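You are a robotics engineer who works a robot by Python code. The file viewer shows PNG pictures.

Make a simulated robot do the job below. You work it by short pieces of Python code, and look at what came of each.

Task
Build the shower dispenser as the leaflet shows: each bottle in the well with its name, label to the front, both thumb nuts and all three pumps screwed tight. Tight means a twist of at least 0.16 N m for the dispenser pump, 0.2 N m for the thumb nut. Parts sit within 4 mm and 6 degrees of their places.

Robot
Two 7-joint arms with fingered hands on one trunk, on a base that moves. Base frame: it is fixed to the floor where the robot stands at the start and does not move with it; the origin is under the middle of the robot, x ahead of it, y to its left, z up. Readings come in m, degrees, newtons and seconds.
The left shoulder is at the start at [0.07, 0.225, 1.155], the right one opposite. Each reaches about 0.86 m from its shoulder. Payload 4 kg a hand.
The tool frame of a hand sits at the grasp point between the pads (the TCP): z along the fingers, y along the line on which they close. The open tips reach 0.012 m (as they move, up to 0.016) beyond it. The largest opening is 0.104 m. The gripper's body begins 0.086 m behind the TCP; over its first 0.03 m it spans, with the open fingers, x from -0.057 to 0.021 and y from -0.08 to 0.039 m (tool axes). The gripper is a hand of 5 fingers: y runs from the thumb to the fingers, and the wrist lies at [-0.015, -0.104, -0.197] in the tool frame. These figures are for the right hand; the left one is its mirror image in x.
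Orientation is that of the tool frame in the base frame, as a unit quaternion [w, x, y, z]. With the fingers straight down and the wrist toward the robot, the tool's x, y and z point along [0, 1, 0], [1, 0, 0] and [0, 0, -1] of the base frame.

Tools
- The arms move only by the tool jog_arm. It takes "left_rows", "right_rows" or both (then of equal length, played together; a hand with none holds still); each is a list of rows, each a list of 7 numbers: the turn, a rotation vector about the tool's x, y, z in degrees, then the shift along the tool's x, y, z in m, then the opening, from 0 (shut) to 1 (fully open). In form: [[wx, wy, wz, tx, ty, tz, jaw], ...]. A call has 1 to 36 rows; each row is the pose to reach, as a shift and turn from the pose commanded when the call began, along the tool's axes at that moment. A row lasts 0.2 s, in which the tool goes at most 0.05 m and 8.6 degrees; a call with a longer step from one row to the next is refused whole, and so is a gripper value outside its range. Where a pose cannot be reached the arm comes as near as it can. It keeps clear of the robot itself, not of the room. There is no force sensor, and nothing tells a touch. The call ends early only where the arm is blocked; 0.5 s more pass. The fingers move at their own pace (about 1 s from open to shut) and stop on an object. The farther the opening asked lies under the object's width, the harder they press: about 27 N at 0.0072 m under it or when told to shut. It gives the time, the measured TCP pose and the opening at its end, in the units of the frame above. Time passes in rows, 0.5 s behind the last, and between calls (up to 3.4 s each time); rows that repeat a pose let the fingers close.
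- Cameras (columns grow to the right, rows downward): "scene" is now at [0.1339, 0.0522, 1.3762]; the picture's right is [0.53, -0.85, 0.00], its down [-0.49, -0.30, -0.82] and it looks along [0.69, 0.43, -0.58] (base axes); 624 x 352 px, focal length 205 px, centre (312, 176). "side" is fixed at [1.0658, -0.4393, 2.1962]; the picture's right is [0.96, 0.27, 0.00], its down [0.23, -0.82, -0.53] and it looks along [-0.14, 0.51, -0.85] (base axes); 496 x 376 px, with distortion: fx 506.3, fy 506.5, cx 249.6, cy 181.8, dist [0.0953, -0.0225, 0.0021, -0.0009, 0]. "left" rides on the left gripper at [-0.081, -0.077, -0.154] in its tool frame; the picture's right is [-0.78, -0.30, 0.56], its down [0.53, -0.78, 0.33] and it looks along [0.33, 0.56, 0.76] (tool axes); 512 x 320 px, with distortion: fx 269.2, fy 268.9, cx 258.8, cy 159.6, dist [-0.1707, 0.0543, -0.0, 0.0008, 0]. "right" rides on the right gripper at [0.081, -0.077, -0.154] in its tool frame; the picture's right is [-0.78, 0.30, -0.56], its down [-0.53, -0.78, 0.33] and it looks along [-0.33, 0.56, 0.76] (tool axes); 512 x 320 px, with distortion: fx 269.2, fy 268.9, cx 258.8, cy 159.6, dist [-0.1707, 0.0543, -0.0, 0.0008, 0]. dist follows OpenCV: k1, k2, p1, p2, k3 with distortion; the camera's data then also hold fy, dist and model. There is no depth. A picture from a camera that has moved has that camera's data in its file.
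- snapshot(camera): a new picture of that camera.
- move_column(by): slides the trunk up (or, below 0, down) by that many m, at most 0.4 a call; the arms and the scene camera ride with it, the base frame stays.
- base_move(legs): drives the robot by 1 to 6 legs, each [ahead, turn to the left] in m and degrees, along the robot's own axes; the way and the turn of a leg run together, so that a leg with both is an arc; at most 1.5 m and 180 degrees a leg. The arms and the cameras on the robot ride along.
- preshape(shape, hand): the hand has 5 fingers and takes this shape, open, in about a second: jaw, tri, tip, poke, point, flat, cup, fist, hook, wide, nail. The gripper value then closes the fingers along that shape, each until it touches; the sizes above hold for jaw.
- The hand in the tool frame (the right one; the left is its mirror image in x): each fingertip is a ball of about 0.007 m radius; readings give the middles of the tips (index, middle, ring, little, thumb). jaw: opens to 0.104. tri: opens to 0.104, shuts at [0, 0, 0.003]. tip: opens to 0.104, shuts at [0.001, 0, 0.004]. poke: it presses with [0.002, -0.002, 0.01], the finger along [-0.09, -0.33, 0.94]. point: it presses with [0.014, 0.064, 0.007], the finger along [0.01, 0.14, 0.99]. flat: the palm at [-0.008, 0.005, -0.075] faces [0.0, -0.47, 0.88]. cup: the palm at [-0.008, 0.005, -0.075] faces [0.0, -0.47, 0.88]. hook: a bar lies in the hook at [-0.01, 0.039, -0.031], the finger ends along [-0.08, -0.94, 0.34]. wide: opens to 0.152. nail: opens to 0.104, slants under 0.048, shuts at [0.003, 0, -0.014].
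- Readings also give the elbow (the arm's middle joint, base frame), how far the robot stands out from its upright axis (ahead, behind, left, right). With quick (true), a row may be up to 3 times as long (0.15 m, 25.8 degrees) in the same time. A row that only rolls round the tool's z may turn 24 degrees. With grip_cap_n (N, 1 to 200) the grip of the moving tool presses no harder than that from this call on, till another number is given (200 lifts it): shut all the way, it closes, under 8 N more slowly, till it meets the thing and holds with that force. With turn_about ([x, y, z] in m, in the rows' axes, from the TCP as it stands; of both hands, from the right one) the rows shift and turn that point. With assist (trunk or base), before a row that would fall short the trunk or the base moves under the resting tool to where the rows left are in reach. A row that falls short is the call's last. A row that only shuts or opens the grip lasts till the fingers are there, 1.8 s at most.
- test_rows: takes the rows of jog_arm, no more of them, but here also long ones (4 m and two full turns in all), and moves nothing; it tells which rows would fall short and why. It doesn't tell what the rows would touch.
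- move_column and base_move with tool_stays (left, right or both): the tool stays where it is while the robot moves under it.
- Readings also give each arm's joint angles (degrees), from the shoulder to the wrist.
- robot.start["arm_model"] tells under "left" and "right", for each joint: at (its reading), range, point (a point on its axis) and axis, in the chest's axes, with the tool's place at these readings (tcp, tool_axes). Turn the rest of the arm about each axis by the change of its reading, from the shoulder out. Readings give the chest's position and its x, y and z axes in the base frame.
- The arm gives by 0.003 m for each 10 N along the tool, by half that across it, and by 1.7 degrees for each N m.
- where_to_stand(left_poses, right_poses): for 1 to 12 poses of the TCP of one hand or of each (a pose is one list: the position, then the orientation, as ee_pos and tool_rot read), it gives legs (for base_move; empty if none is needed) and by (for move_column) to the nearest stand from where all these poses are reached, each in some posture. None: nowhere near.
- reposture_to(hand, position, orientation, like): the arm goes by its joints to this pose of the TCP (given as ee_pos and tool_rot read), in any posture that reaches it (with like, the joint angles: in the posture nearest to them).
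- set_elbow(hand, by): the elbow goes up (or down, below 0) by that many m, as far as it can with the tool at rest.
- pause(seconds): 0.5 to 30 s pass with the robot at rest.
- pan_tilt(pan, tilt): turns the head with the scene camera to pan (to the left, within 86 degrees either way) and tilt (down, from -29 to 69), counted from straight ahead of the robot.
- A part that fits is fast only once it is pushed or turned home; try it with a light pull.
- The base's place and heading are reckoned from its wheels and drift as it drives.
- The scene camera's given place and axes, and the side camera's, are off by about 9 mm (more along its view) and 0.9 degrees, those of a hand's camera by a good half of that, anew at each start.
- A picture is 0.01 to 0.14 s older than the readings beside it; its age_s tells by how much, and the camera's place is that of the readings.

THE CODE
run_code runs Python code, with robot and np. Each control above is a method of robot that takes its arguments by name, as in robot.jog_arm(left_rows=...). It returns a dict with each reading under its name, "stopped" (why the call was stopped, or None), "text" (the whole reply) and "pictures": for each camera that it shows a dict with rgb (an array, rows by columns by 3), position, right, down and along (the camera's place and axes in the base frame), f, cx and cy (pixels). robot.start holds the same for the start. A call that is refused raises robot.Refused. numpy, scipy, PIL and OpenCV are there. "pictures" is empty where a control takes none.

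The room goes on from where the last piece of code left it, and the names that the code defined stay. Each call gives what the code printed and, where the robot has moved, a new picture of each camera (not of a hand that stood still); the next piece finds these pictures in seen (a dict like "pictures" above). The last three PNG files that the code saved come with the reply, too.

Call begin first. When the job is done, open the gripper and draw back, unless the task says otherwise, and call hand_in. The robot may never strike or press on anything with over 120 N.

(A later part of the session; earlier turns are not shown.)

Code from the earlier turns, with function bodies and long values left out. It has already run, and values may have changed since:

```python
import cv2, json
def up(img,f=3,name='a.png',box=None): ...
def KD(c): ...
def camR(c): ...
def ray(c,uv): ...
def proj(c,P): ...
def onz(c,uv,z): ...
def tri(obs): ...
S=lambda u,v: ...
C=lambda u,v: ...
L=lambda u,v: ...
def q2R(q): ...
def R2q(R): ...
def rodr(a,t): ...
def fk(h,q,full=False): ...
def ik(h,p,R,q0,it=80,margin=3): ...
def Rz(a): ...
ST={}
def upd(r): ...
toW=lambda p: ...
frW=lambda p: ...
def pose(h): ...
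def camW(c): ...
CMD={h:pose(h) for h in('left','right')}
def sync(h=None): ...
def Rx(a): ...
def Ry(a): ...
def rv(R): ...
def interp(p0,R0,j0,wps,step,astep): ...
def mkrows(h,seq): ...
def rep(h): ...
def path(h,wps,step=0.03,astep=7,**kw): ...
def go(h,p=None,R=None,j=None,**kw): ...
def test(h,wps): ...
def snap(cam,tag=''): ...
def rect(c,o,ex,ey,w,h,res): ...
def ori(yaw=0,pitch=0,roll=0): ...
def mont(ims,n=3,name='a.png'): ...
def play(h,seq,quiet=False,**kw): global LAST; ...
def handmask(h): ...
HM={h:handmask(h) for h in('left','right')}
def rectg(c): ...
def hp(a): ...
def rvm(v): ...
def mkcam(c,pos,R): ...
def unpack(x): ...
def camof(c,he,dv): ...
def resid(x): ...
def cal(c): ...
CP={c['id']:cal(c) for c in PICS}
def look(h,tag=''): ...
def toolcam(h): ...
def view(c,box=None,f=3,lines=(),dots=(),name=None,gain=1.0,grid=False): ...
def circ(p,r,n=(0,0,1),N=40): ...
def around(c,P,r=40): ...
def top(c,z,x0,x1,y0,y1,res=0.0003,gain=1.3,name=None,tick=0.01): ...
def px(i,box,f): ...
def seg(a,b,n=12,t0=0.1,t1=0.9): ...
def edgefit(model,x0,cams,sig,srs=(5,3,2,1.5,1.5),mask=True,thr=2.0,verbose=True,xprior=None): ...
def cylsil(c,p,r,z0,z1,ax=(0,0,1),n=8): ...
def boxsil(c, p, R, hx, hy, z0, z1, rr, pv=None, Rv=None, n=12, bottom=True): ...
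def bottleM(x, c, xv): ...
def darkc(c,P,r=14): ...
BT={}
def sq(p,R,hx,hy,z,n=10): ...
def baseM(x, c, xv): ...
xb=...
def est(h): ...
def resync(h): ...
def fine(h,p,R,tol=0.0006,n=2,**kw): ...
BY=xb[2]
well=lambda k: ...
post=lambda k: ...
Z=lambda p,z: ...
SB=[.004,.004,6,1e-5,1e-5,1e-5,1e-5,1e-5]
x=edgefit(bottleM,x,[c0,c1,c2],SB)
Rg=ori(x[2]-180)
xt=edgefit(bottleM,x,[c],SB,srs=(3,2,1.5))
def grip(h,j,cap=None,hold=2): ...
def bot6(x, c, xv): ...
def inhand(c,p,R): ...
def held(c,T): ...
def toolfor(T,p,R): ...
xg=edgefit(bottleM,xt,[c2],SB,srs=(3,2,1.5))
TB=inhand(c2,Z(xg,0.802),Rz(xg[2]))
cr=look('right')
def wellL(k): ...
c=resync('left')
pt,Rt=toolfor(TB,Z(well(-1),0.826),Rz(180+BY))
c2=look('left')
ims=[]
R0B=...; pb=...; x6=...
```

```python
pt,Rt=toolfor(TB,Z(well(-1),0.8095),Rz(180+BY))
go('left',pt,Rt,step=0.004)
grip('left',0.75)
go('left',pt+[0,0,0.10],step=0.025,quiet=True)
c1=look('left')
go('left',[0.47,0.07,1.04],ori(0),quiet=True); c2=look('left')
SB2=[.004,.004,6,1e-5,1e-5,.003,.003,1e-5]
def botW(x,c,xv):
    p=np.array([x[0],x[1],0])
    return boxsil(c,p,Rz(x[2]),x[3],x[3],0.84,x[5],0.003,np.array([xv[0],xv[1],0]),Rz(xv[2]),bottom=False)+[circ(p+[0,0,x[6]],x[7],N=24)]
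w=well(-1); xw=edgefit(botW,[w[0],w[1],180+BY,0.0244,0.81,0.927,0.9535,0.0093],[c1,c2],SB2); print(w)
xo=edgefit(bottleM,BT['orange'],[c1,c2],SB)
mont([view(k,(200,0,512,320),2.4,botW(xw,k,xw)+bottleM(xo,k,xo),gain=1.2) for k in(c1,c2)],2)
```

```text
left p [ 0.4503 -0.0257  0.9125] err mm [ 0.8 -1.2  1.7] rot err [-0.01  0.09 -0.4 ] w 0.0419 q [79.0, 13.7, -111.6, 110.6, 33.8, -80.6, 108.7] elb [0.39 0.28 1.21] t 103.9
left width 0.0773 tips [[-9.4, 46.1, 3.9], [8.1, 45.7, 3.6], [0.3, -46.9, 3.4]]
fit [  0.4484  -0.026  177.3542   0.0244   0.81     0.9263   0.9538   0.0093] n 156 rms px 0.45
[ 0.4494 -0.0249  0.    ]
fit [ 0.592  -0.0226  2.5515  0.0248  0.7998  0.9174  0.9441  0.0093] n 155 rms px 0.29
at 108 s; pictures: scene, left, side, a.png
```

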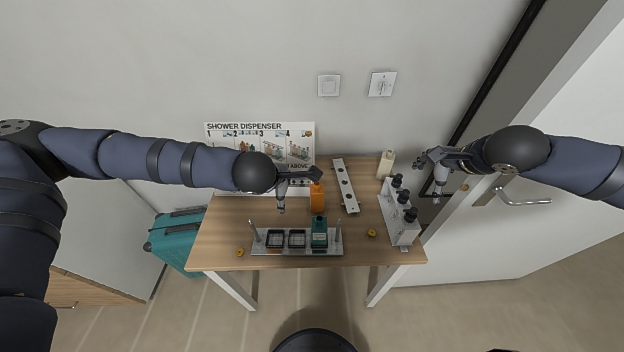

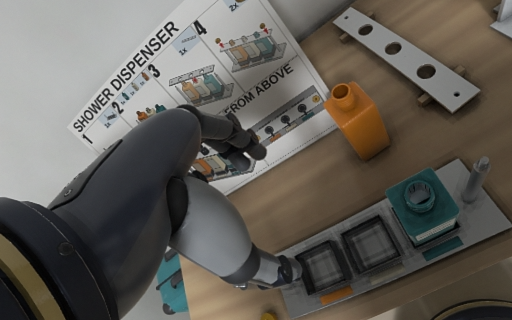

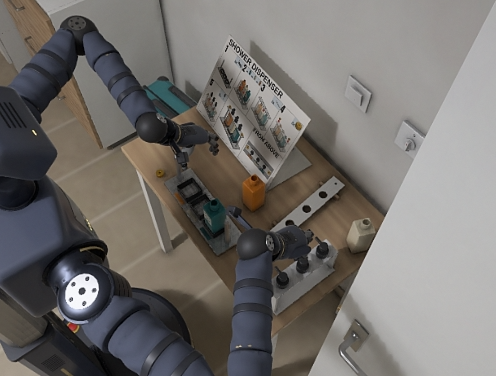

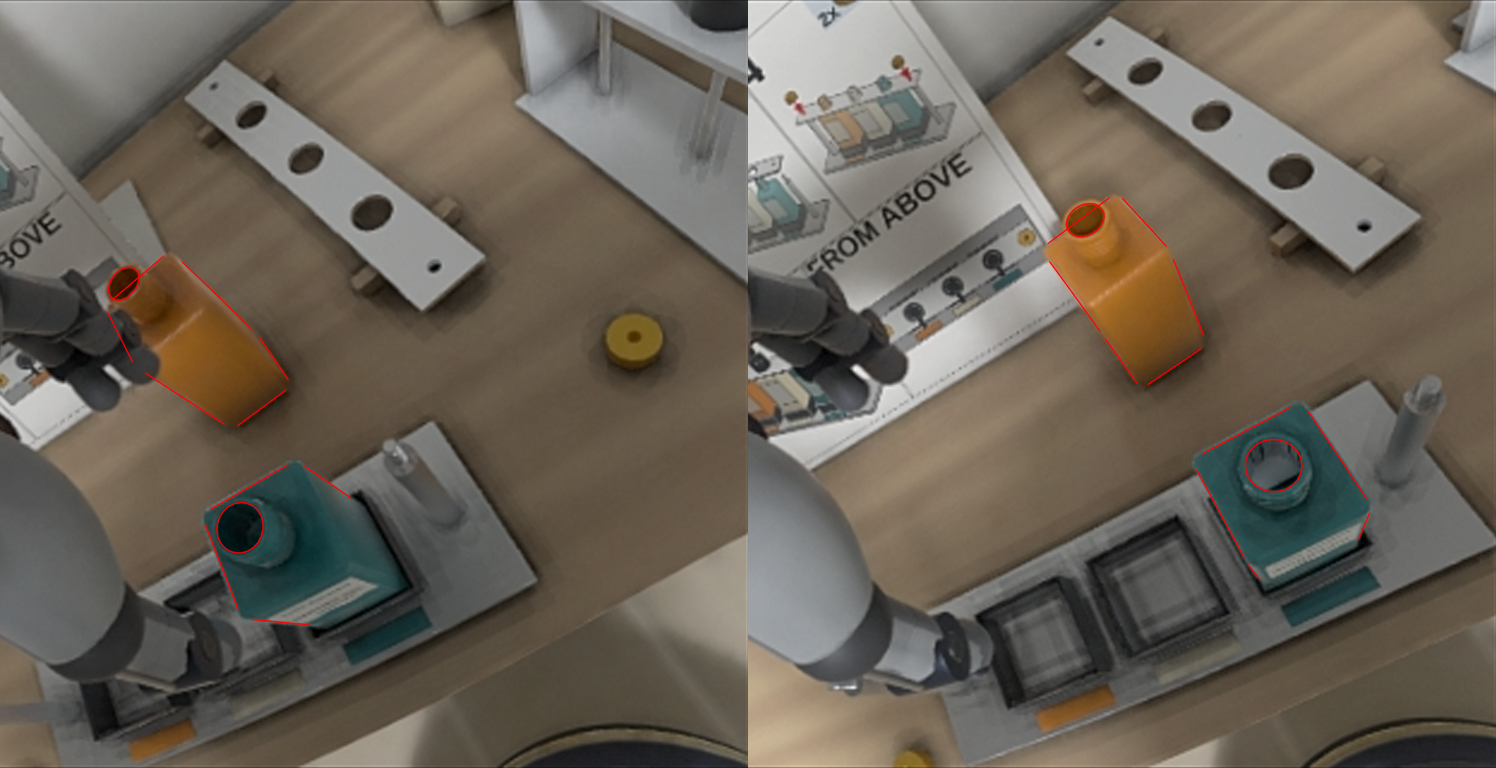

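```python
x=xo.copy(); Rg=ori(x[2])
go('left',Z(x,1.03),Rg,0.8,quiet=True)
c=fine('left',Z(x,0.968),Rg)
xt=edgefit(bottleM,x,[c],SB,srs=(3,2,1.5))
view(c,(180,80,460,320),3,bottleM(x,c,x),name='a.png')
test('left',[(Z(x,0.904),Rg,None),(Z(x,1.0),Rg,None),([0.55,0.14,1.0],ori(30),None),([0.55,0.14,1.0],ori(100),None),([0.53,0.14,1.0],ori(170),None)])
q=np.array(ST['left_joint angles']); ch=toW(ST['chest position']); print(ch)
for p,a in [(Z(x,1.0),0),([0.55,0.13,1.0],20)]+[([0.54,0.125,1.0],a) for a in range(40,181,20)]+[(Z(well(1),0.96),179),(Z(well(1),0.911),179)]:
    q,e=ik('left',np.array(p)-ch,ori(a),q); print(a,np.round(q),round(e,4),np.round(fk('left',q,True)[2][3]+ch,2))
```

```text
left fine err mm [-1.3 -0.   0.8] deg [-0.09 -0.08 -0.04] w 0.0816 q [85.0, 11.8, -104.5, 87.2, 46.9, -71.0, 91.2] t 111.3
fit [ 0.5936 -0.0219  2.6585  0.0248  0.7998  0.9174  0.9441  0.0093] n 93 rms px 0.33
left hand would fall short: row 6, 7 (row 6: joint 3, 7 at its end (1 is at the shoulder); short by 0.002 m and 4.0 degrees; another posture of the arm reaches the last pose; with assist the robot looks for a place from which the rows are in reach)
left fingertips at the last pose, as now bent (base frame): [[0.684, 0.344, 0.996], [0.694, 0.331, 0.996], [0.748, 0.355, 1.055], [0.756, 0.348, 1.061], [0.763, 0.402, 0.997]]
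[0.0024 0.0014 1.284 ]
0 [  88.   13. -103.   89.   50.  -71.   87.] 0.0 [0.4  0.28 1.27]
20 [  89.   34. -105.  110.   47.  -82.  104.] 0.0001 [0.36 0.4  1.28]
40 [  87.   28. -102.  106.   52.  -96.  121.] 0.0 [0.37 0.36 1.27]
60 [  85.   22.  -99.   98.   58. -107.  135.] 0.0001 [0.38 0.33 1.25]
80 [  85.   18.  -99.   88.   68. -112.  150.] 0.0 [0.39 0.31 1.26]
100 [  89.   13. -104.   78.   82. -112.  164.] 0.0 [0.4  0.28 1.27]
120 [ 108.   -2. -143.   69.  127.  -90.  169.] 0.0 [0.39 0.2  1.37]
140 [ 100.   -4. -144.   46.  137. -101.  169.] 0.0349 [0.4  0.19 1.32]
160 [  81.  -12. -144.    5.  138. -112.  169.] 0.0764 [0.39 0.15 1.22]
180 [  81.   -5. -144.    5.  147. -112.  169.] 0.1297 [0.39 0.19 1.22]
179 [  74.   -5. -144.    5.  147. -112.  169.] 0.1624 [0.38 0.19 1.18]
179 [  70.   -5. -144.    5.  147. -112.  169.] 0.1453 [0.38 0.19 1.16]
at 111 s; pictures: scene, left, side, a.png
```

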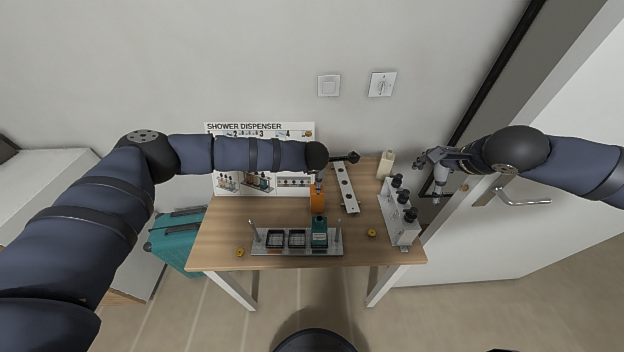

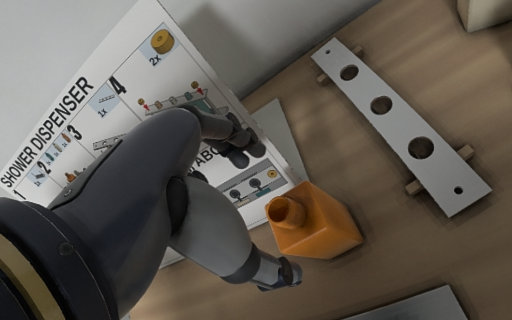

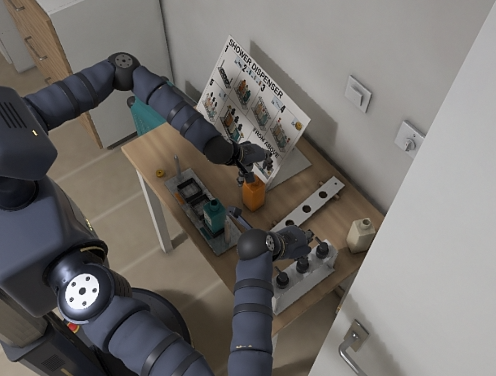

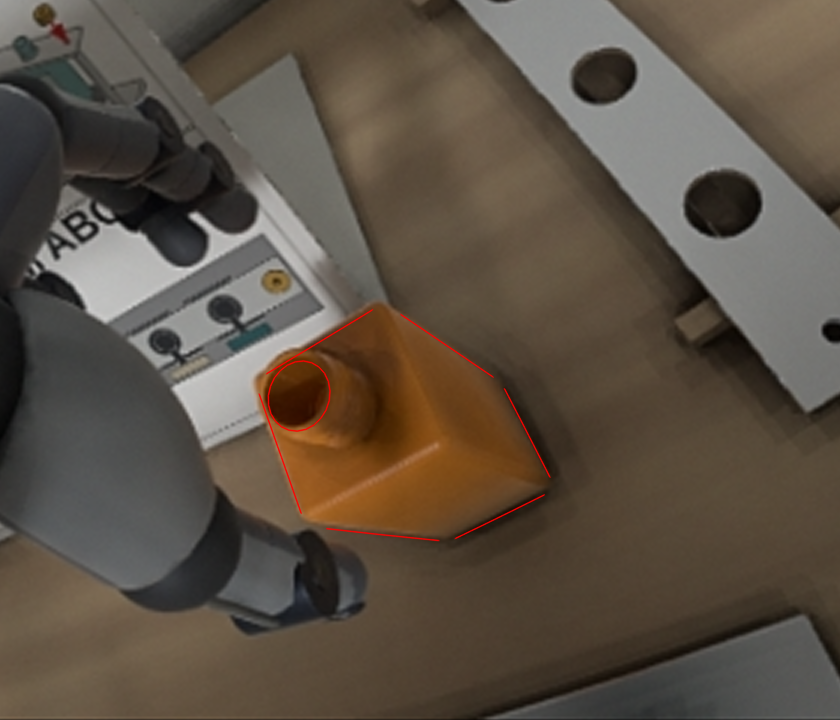

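```python
x[:3]=xt[:3]; x[3:]=[0.0244,0.802,0.9185,0.945,0.0093]
def pickb(h,x,Rg):
    global TB
    go(h,Z(x,0.904),Rg,step=0.02,quiet=True)
    c=look(h); xt=edgefit(bottleM,x,[c],SB,srs=(3,2,1.5))
    if np.linalg.norm(xt[:2]-x[:2])>0.003: print('moved?'); return False
    grip(h,0.55); grip(h,0.0,18)
    c2=look(h); xg=edgefit(bottleM,xt,[c2],SB,srs=(3,2,1.5))
    TB=inhand(c2,Z(xg,0.802),Rz(xg[2])); print(TB[0])
    mont([view(k,(180,80,400,320) if h=='left' else (120,80,340,320),2.5,bottleM(xg,k,xg)) for k in(c,c2)],2)
    return True
pickb('left',x,Rg)
Q=np.array([0.52,0.30,0])
test('left',[(Z(x,0.96),Rg,None),([0.57,0.22,0.96],ori(10),None),(Z(Q,0.94),ori(100),None),(Z(Q,0.904),ori(100),None),(Z(Q,0.98),ori(100),None),(Z(Q,0.98),ori(10),None),(Z(Q,0.98),ori(-80),None),(Z(Q,0.904),ori(-80),None)])
```

```text
fit [ 0.5916 -0.0246  3.3768  0.0244  0.802   0.9185  0.945   0.0093] n 43 rms px 0.25
moved?
every row is in reach
left fingertips at the last pose, as now bent (base frame): [[0.632, 0.43, 0.9], [0.641, 0.445, 0.9], [0.6, 0.486, 0.959], [0.604, 0.497, 0.966], [0.551, 0.485, 0.901]]
at 113 s; pictures: scene, left, side
```

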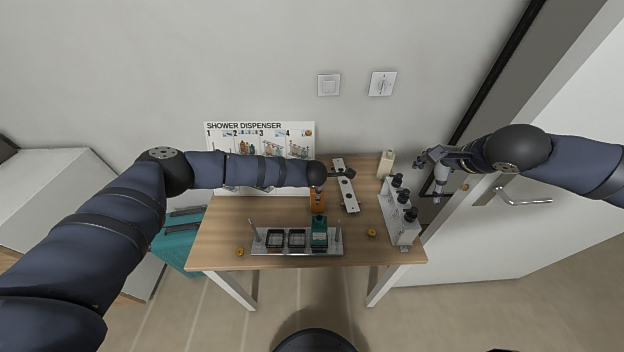

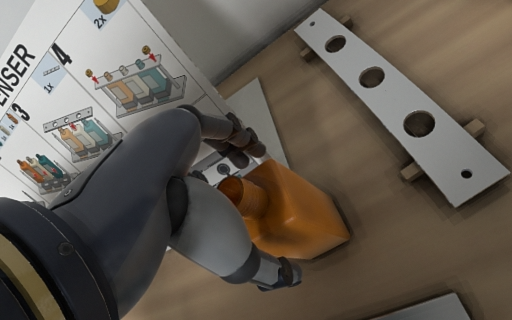

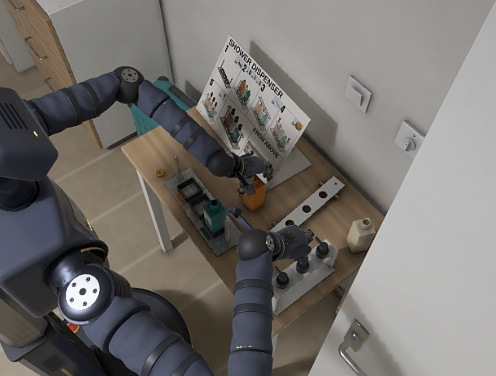

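```python
x[:3]=[0.5920,-0.0238,3.1]; Rg=ori(x[2])
resync('left'); print(CMD['left'][0])
pickb('left',x,Rg)
```

```text
[ 0.5929 -0.0229  0.905 ]
fit [ 0.5928 -0.023   3.4334  0.0244  0.802   0.9185  0.945   0.0093] n 41 rms px 0.29
left width 0.0571 tips [[-9.3, 36.2, 4.0], [7.3, 35.7, 2.7], [0.5, -38.1, 2.6]]
left width 0.0441 tips [[-8.7, 28.4, 4.0], [9.1, 28.1, 2.7], [0.6, -29.7, 2.9]]
fit [ 0.5927 -0.0228  3.3152  0.0244  0.802   0.9185  0.945   0.0093] n 39 rms px 0.31
[ 0.0001 -0.0008  0.1026]
at 116 s; pictures: scene, left, side, a.png
```

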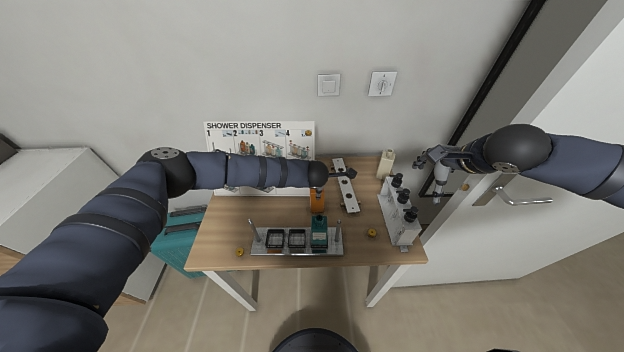

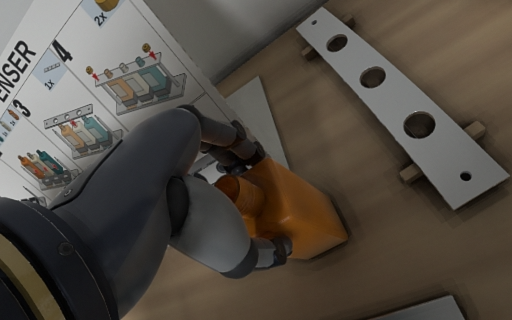

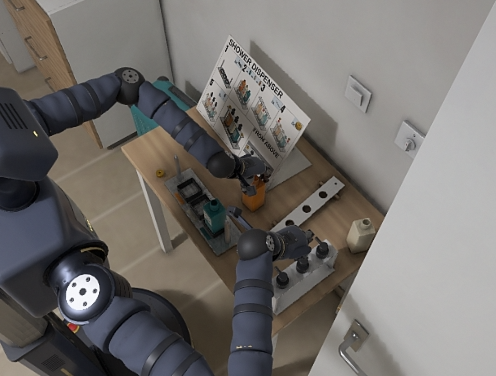

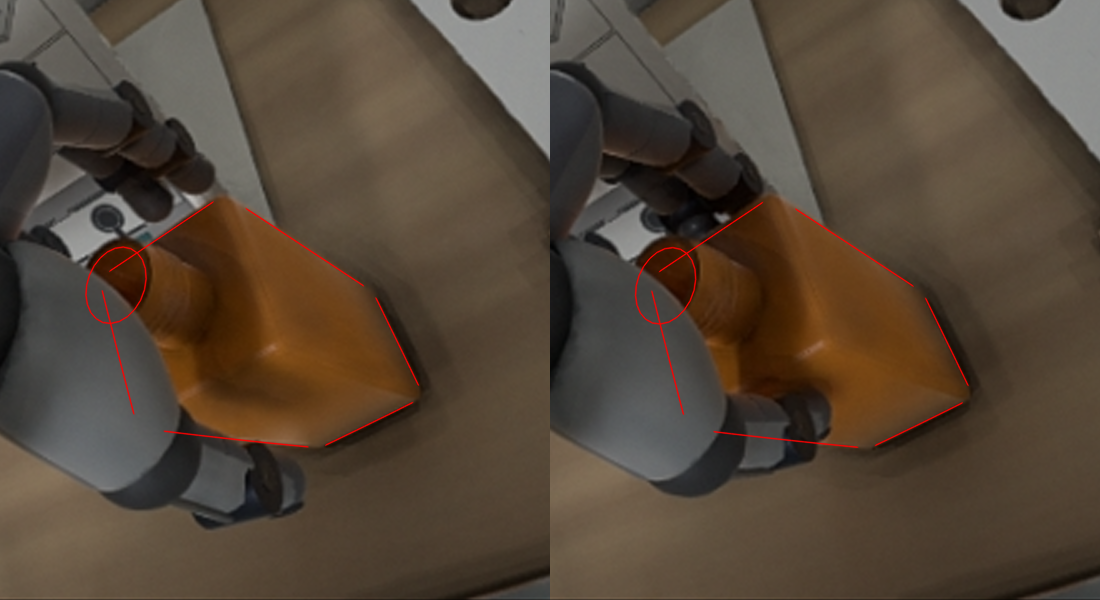

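```python
path('left',[(Z(x,0.96),Rg,None),([0.575,0.04,0.96],Rg,None),([0.57,0.25,0.96],ori(10),None),(Z(Q,0.94)+[0.02,0,0],ori(40),None),(Z(Q,0.93),ori(100),None)],step=0.025,astep=6)
c=resync('left')
pt,Rt=toolfor(TB,Z(Q,0.802),Rz(100))
go('left',pt+[0,0,0.008],Rt,step=0.008,quiet=True); resync('left')
go('left',pt+[0,0,-0.0005],Rt,step=0.003)
grip('left',0.8)
go('left',pt+[0,0,0.085],step=0.025,quiet=True)
c1=look('left')
go('left',Z(Q,1.0),ori(10),quiet=True); c2=look('left')
go('left',Z(Q,0.99),ori(-80)); c3=look('left')
x=x.copy(); x[:3]=[Q[0],Q[1],100]
x=edgefit(bottleM,x,[c1,c2,c3],SB)
mont([view(k,around(k,Z(x,0.89),65),4,bottleM(x,k,x)) for k in(c1,c2,c3)],3)
```

```text
left p [0.517  0.2999 0.93  ] err mm [-3.  -0.1  0. ] rot err [0.25 0.03 0.29] w 0.0419 q [78.3, 40.0, -100.3, 91.6, 64.2, -106.3, 154.5] elb [0.33 0.42 1.22] t 122.4
left p [0.5193 0.3016 0.9056] err mm [-0.5  0.8  1.5] rot err [-0.39 -0.05 -0.08] w 0.0419 q [75.7, 39.0, -100.6, 88.9, 62.5, -103.4, 153.9] elb [0.33 0.42 1.21] t 124.4
left width 0.083 tips [[-9.2, 48.9, 4.4], [7.8, 48.9, 3.3], [0.8, -49.7, 3.4]]
left p [0.5187 0.2999 0.9896] err mm [-1.3 -0.1 -0.4] rot err [-0.47  0.05  0.14] w 0.083 q [85.5, 63.4, -102.1, 87.2, 125.6, -56.7, -71.6] elb [0.24 0.51 1.27] t 133.6
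fit [ 0.5195  0.2997 97.8847  0.0244  0.802   0.9185  0.945   0.0093] n 260 rms px 0.73
at 134 s; pictures: scene, left, side, a.png
```

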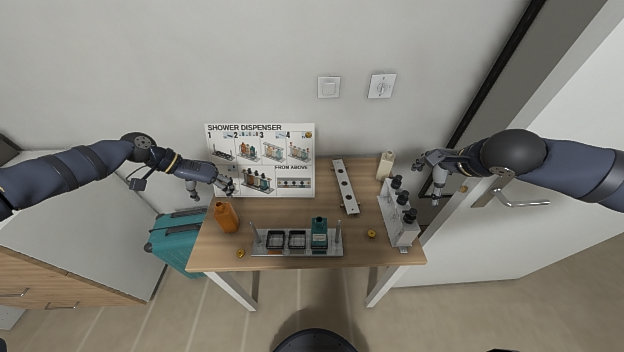

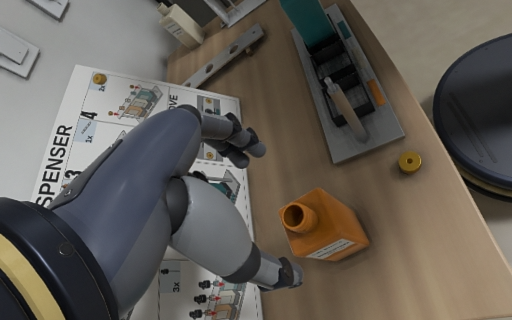

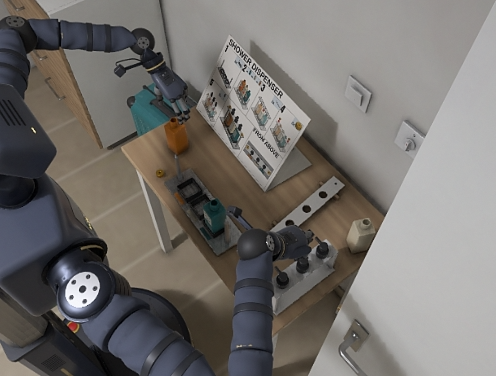

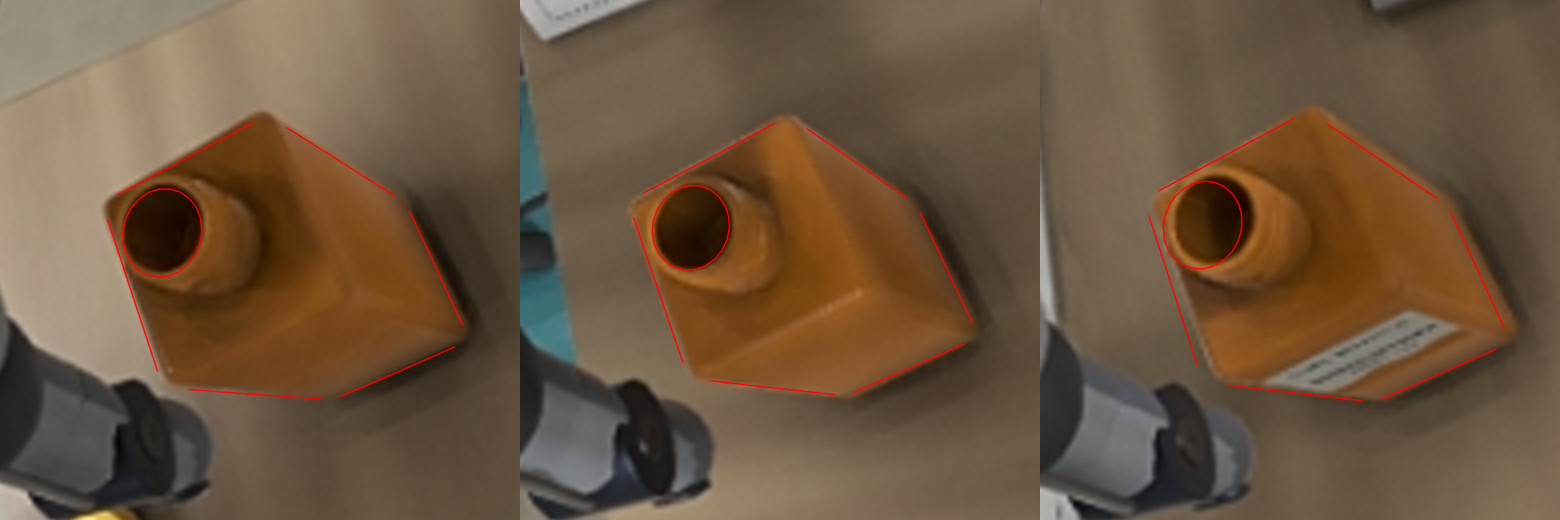

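```python
x=edgefit(bottleM,x,[c3],SB); Rg=ori(x[2]-180); resync('left')
go('left',Z(x,0.965),Rg,quiet=True); resync('left')
if pickb('left',x,Rg):
    go('left',Z(x,0.93),step=0.01,quiet=True)
    go('left',Z(x,1.08),quiet=True)
    pt,Rt=toolfor(TB,Z(well(1),0.975),Rz(180+BY))
    path('left',[([0.50,0.27,1.08],ori(-10),None),(pt,Rt,None)])
    resync('left')
    pt,Rt=toolfor(TB,Z(well(1),0.850),Rz(180+BY))
    go('left',pt+[0,0,0.03],Rt,quiet=True)
    c=fine('left',pt,Rt)
    pb,R0B=held(c,TB); x6=np.r_[pb,0,0,0]
    view(c,(180,80,420,320),4,bot6(x6,c,x6)+[(l,1) for l in wellL(1)],name='b.png',gain=1.3)
```

```text
fit [ 0.5165  0.2994 99.7391  0.0244  0.802   0.9185  0.945   0.0093] n 94 rms px 0.3
fit [ 0.5166  0.3002 99.8091  0.0244  0.802   0.9185  0.945   0.0093] n 40 rms px 0.21
left width 0.0565 tips [[-9.8, 35.2, 3.9], [7.4, 35.7, 4.3], [0.2, -37.1, 2.5]]
left width 0.0427 tips [[-8.4, 29.1, 3.5], [8.3, 28.5, 3.7], [0.1, -30.0, 3.4]]
fit [ 0.5165  0.2993 99.7336  0.0244  0.802   0.9185  0.945   0.0093] n 41 rms px 0.3
[-0.0002 -0.0005  0.102 ]
left p [0.454  0.1207 1.0755] err mm [ 1.  -4.2 -1.5] rot err [ 0.11 -0.03 -0.05] w 0.042 q [100.4, 44.0, -105.2, 133.2, 52.3, -79.9, 94.0] elb [0.32 0.44 1.33] t 144.5
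left fine err mm [-1.  -0.3  0.8] deg [-0.42 -0.03 -0.09] w 0.042 q [84.0, 42.2, -113.7, 127.1, 30.0, -73.8, 100.2] t 147.1
at 147 s; pictures: scene, left, side, a.png, b.png
```

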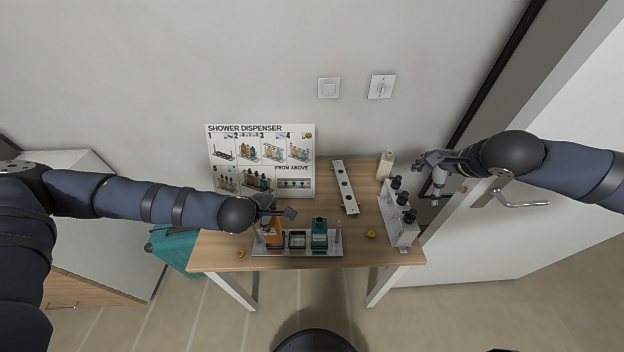

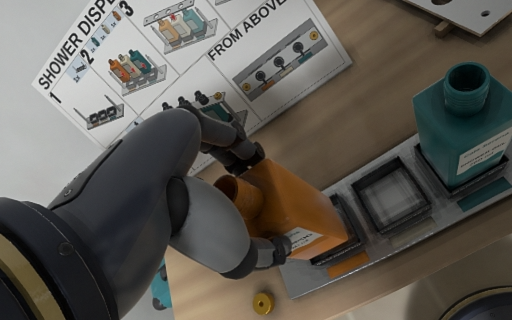

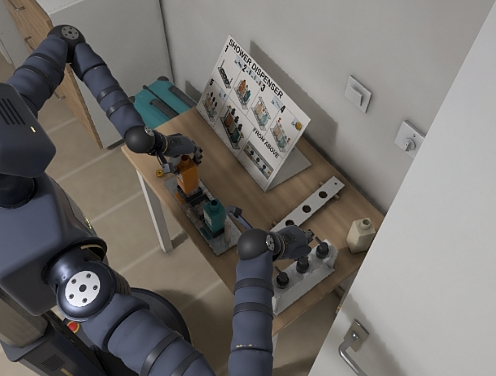

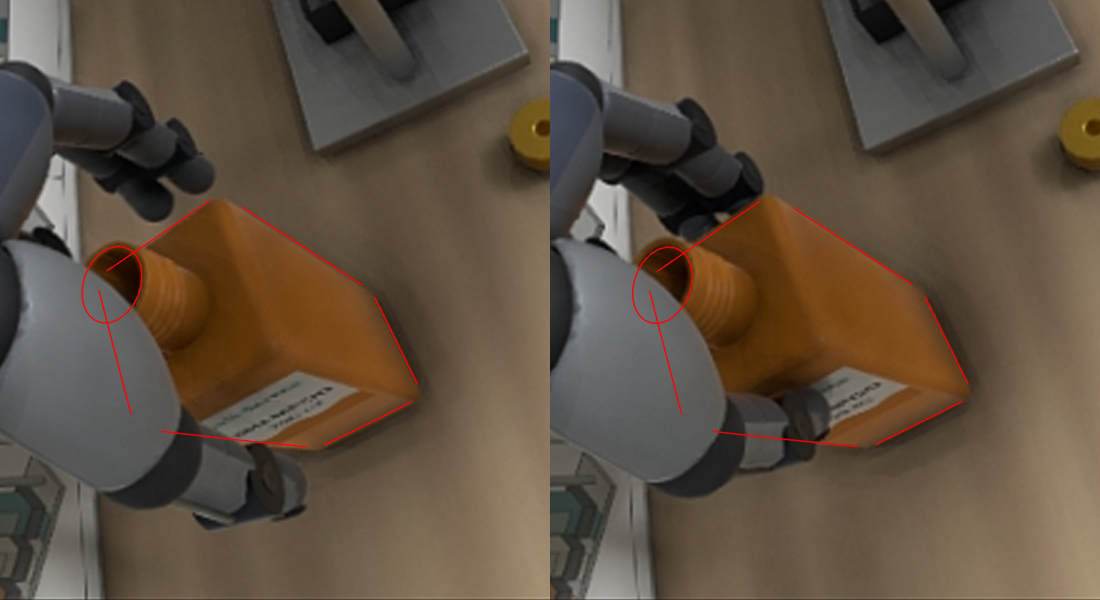

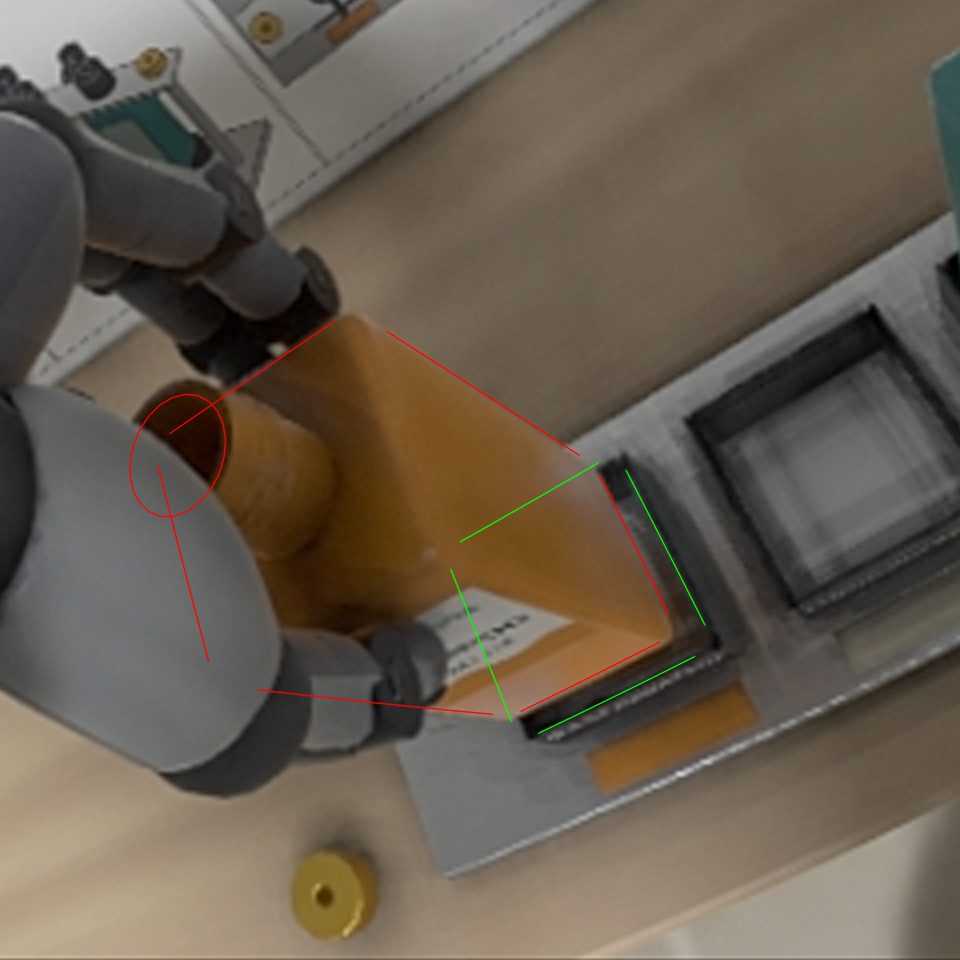

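```python
def hullmask(c,objs,base=None,grow=3):
    m=(HM[c['cam']] if base is None else base).copy()
    for P in objs:
        uv=proj(c,P); k=np.zeros_like(m); cv2.fillConvexPoly(k,cv2.convexHull(np.clip(uv,-2000,2000).astype(np.int32)),255)
        m[cv2.dilate(k,np.ones((2*grow+1,2*grow+1)))>0]=0
    return m
def boxpts(p,R,hx,hy,z0,z1): return np.array([p+R@[a*hx,b*hy,z] for a in(-1,1) for b in(-1,1) for z in(z0,z1)])
INW=[-1]
def basefit(c,extra=(),**kw):
    d=dict(c); d['mask']=hullmask(c,[boxpts(well(k),Rz(BY),.025,.025,0.836,0.93) for k in INW]+[boxpts(well(k),Rz(BY),.012,.012,0.93,0.955) for k in INW]+list(extra))
    return edgefit(baseM,xb,[d],[.003,.003,1]+[1e-6]*9,srs=(3,2,1.5),**kw)
def insertb(h,k):
    c=resync(h); pb,Rb=held(c,TB); xf=basefit(c,[boxpts(pb,Rb,.025,.025,0,.145)])
    w=np.array([xf[0],xf[1],0])+Rz(xf[2])@[0,k*0.075,0]; print('well',w,'bottle',pb)
    pt,Rt=toolfor(TB,Z(w,0.839),Rz(180+BY))
    go(h,pt,Rt,step=0.006,quiet=True)
    c=resync(h); pb,Rb=held(c,TB); xf=basefit(c,[boxpts(pb,Rb,.025,.025,0,.145)])
    w=np.array([xf[0],xf[1],0])+Rz(xf[2])@[0,k*0.075,0]; print('well',w,'bottle',pb)
    pt,Rt=toolfor(TB,Z(w,0.839),Rz(180+BY))
    path(h,[(pt,Rt,None,2),(pt-[0,0,0.014],Rt,None,4)])
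    c2=look(h); ims=[]
    global R0B
    for kk in(c,c2):
        pb,R0B=held(kk,TB); x6=np.r_[pb,0,0,0]
        ims.append(view(kk,(230,140,400,300) if h=='left' else (115,140,285,300),4,bot6(x6,kk,x6)+[(l,1) for l in sq(w,Rz(BY),0.0286,0.0286,0.8356)],gain=1.4))
    mont(ims,2); return pt
pt=insertb('left',1)
```

```text
fit [ 0.4502  0.0486 -1.1954  0.0748  0.0286  0.8356  0.809   0.0499  0.1543  0.1346  0.0065  0.92  ] n 89 rms px 0.45
well [0.4518 0.1236 0.    ] bottle [0.4515 0.1241 0.8508]
fit [ 0.451   0.0491 -1.14    0.0748  0.0286  0.8356  0.809   0.0499  0.1543  0.1346  0.0065  0.92  ] n 87 rms px 0.41
well [0.4525 0.1241 0.    ] bottle [0.4537 0.1243 0.8387]
left p [0.4514 0.1246 0.9273] err mm [-1.7  0.7  0.3] rot err [ 0.25 -0.1  -0.05] w 0.042 q [82.4, 40.9, -115.8, 125.2, 27.3, -72.9, 101.9] elb [0.33 0.43 1.25] t 149.5
at 150 s; pictures: scene, left, side, a.png
```

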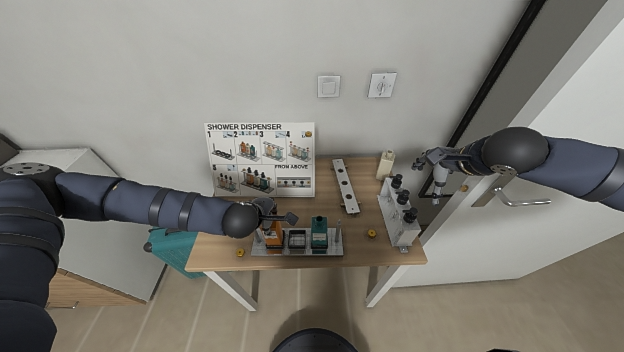

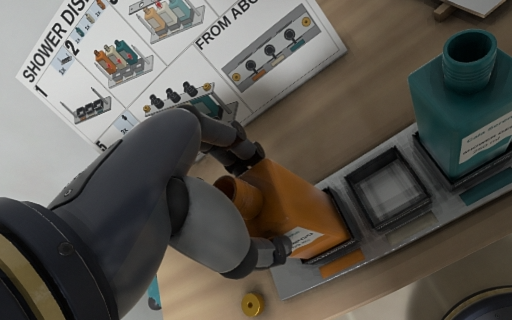

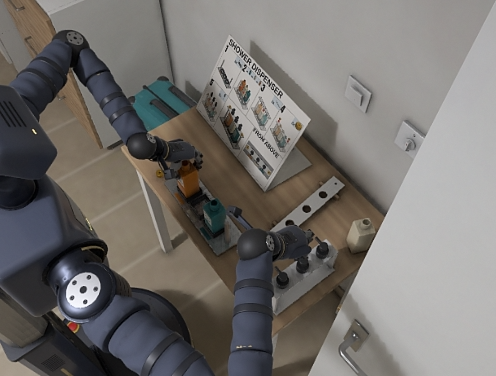

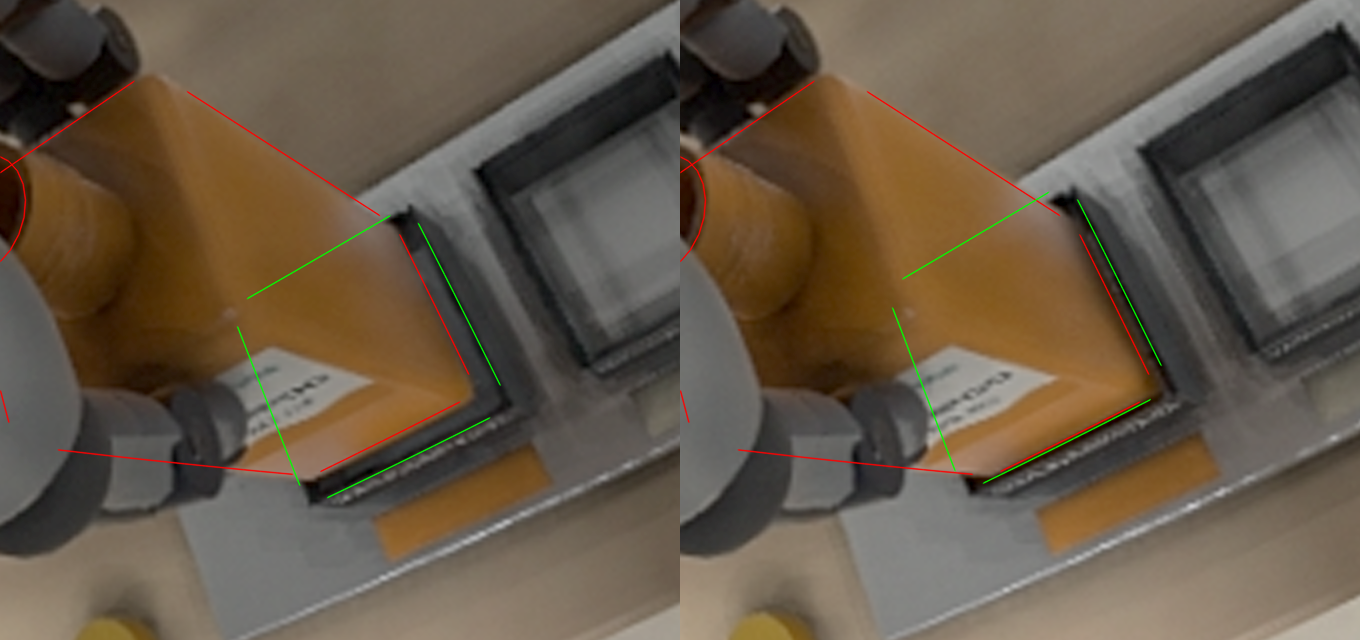

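```python
go('left',pt+[0.0005,0,-0.0295],step=0.004)
grip('left',0.75)
go('left',pt+[0,0,0.08],step=0.025,quiet=True); INW=[-1,1]
c1=look('left')
go('left',[0.47,0.20,1.04],ori(0),quiet=True); c2=look('left')
w=well(1); xw=edgefit(botW,[w[0],w[1],180+BY,0.0244,0.81,0.927,0.9535,0.0093],[c1,c2],SB2); print(w)
go('left',[0.45,0.42,1.08],ori(0),quiet=True)
resync('right')
go('right',[0.62,-0.27,1.08],ori(-25,5))
c3=look('right')
go('right',[0.60,-0.22,1.08],ori(-60,5))
c4=look('right')
x=edgefit(bottleM,BT['cream'],[c3,c4],SB)
mont([view(k,None,1.5,bottleM(x,k,x),gain=1.3) for k in(c3,c4)],2)
```

```text
left p [0.453  0.1224 0.9139] err mm [-0.6 -1.4  2.4] rot err [ 0.29 -0.21 -0.05] w 0.042 q [80.4, 40.1, -116.1, 123.4, 25.2, -72.3, 102.4] elb [0.33 0.43 1.23] t 150.7
left width 0.0778 tips [[-8.9, 45.2, 3.3], [8.1, 45.4, 4.3], [0.4, -47.2, 2.6]]
fit [  0.4514   0.1237 178.4889   0.0244   0.81     0.9271   0.9546   0.0093] n 156 rms px 0.36
[0.4524 0.1251 0.    ]
right p [ 0.6186 -0.27    1.0792] err mm [-1.4 -0.  -0.8] rot err [0.08 0.25 0.3 ] w 0.1016 q [97.1, 49.4, -103.3, 102.2, -129.3, 74.8, -94.0] elb [ 0.3  -0.46  1.31] t 159.1
right p [ 0.6004 -0.2183  1.0794] err mm [ 0.4  1.7 -0.6] rot err [0.17 0.26 0.17] w 0.1016 q [94.5, 31.8, -100.1, 93.8, -122.5, 103.8, -60.8] elb [ 0.36 -0.38  1.31] t 161.0
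fit [ 0.7555 -0.3201 68.608   0.0246  0.8029  0.9196  0.9457  0.0089] n 184 rms px 0.4
at 161 s; pictures: scene, right, left, side, a.png
```

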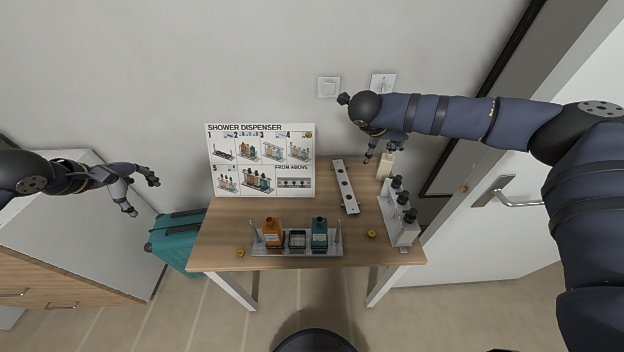

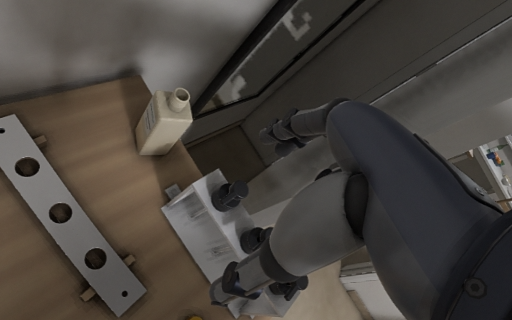

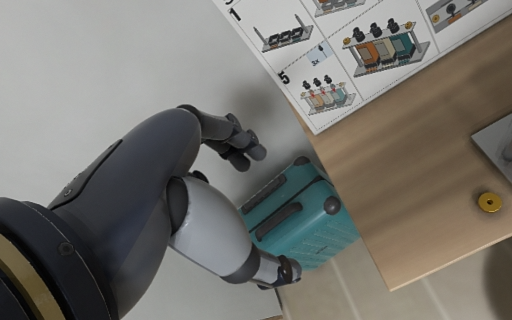

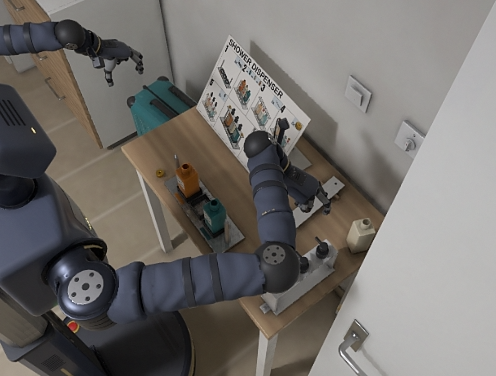

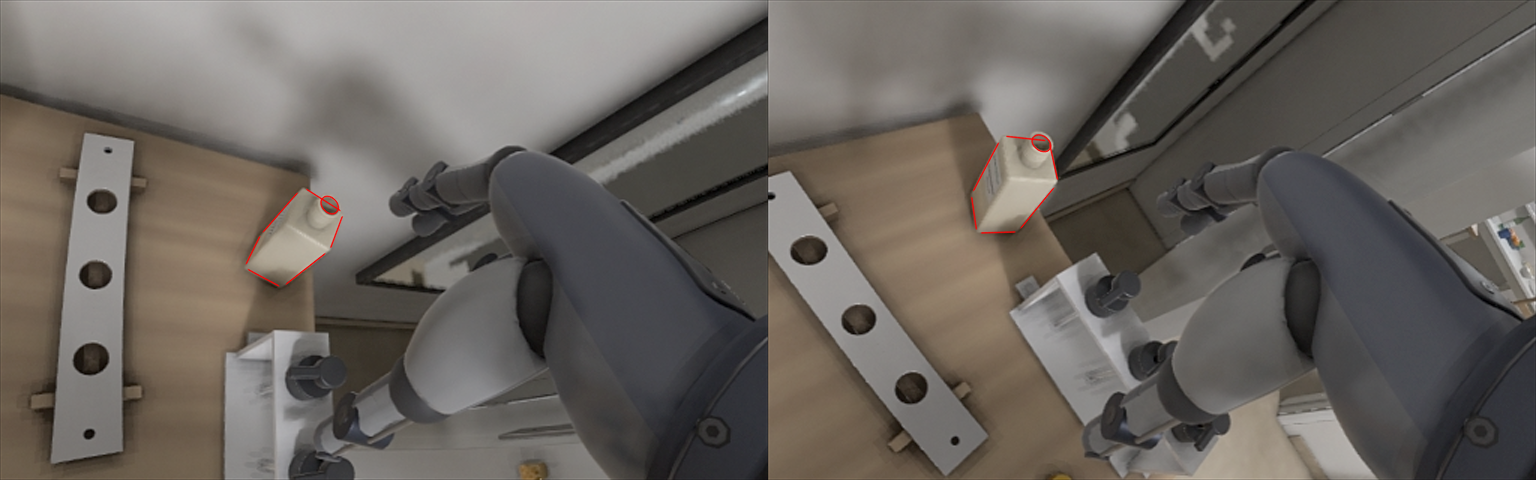

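```python
sc=camW(seen['scene'])
print('latch',tri([(c3,(533/1.5,470/1.5)),(sc,(464,188)),(CP[16],(348,285))]))
print('tabBR',onz(c3,(308/1.5,175/1.5),0.802),onz(c4,((978-768)/1.5,112/1.5),0.802))
print('rack top far corner',tri([(c3,(329/1.5,333/1.5)),(c4,((1098-768)/1.5,254/1.5))]),tri([(c3,(274/1.5,331/1.5)),(c4,((1057-768)/1.5,277/1.5))]))
print('mirror',tri([(c3,(356/1.5,277/1.5)),(CP[20],(256,160)),(sc,(419,196))]))
R=ori(x[2]-90); Rg=R
test('right',[(Z(x,1.03)-[0.03,0,0],R,None),(Z(x,0.99),R,None),(Z(x,0.904),R,None),(Z(x,1.0),R,None)])
ch=toW(ST['chest position']); q=np.array(ST['right_joint angles'])
for z in(1.03,0.97,0.904):
    q,e=ik('right',Z(x,z)-ch,R,q); P=fk('right',q,True)[2]+ch; print(np.round(q),round(e,4),P[3],P[5])
```

```text
latch (array([ 0.5194, -0.4536,  1.009 ]), [[0.4, -0.1], [-0.2, 1.0], [0.7, -0.9]])
tabBR [ 0.8909 -0.3704  0.802 ] [ 0.8905 -0.3724  0.802 ]
rack top far corner (array([ 0.6462, -0.3317,  0.9156]), [[-0.2, 0.2], [0.1, -0.2]]) (array([ 0.6465, -0.2844,  0.9099]), [[0.1, -0.1], [-0.0, 0.1]])
mirror (array([ 0.9031, -0.6704,  0.4523]), [[0.5, 0.2], [-0.3, -0.3], [-0.1, 0.1]])
every row is in reach
right fingertips at the last pose, as now bent (base frame): [[1.272, 0.298, 0.994], [1.281, 0.282, 0.993], [1.232, 0.235, 1.053], [1.237, 0.225, 1.059], [1.173, 0.23, 0.996]]
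[  88.   33. -100.   54. -114.   55. -126.] 0.0 [ 0.3598 -0.387   1.2772] [ 0.6527 -0.296   1.2273]
[  83.   30. -101.   50. -116.   49. -124.] 0.0001 [ 0.3632 -0.3755  1.2477] [ 0.6526 -0.296   1.1673]
[  76.   26. -101.   40. -117.   42. -125.] 0.0 [ 0.3672 -0.351   1.2109] [ 0.6527 -0.296   1.1013]
at 161 s; pictures: scene, side
```

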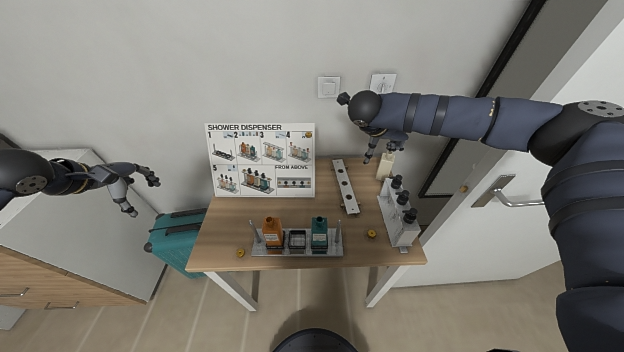

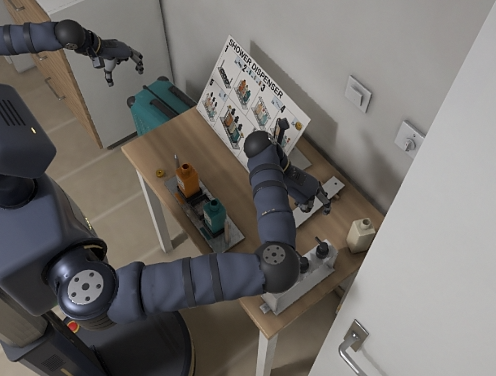

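```python
x[3:]=[0.0244,0.802,0.9185,0.945,0.0093]
resync('right')
path('right',[([0.68,-0.29,1.06],Rg,0.78),(Z(x,1.03),Rg,None)])
c=fine('right',Z(x,0.968),Rg); rep('right')
xt=edgefit(bottleM,x,[c],SB,srs=(3,2,1.5))
view(c,(80,80,360,320),3,bottleM(x,c,x),name='a.png',gain=1.3);
```

```text
right p [ 0.7541 -0.3189  1.0281] err mm [-1.4  1.2 -1.9] rot err [ 0.1   0.13 -0.17] w 0.0829 q [87.6, 32.8, -98.9, 54.2, -115.2, 55.4, -125.8] elb [ 0.36 -0.39  1.27] t 163.4
right fine err mm [ 0.2 -0.4  0.1] deg [-0.09 -0.03  0.34] w 0.0829 q [81.9, 30.3, -99.8, 49.1, -117.0, 49.3, -125.1] t 165.2
right p [ 0.7553 -0.3205  0.9688] err mm [-0.4 -0.   0.7] rot err [0.09 0.03 0.  ] w 0.0829 q [81.9, 30.3, -99.8, 49.1, -117.0, 49.3, -125.1] elb [ 0.36 -0.37  1.25] t 165.2
fit [ 0.756  -0.3199 68.519   0.0244  0.802   0.9185  0.945   0.0093] n 95 rms px 0.52
at 165 s; pictures: scene, right, side, a.png
```

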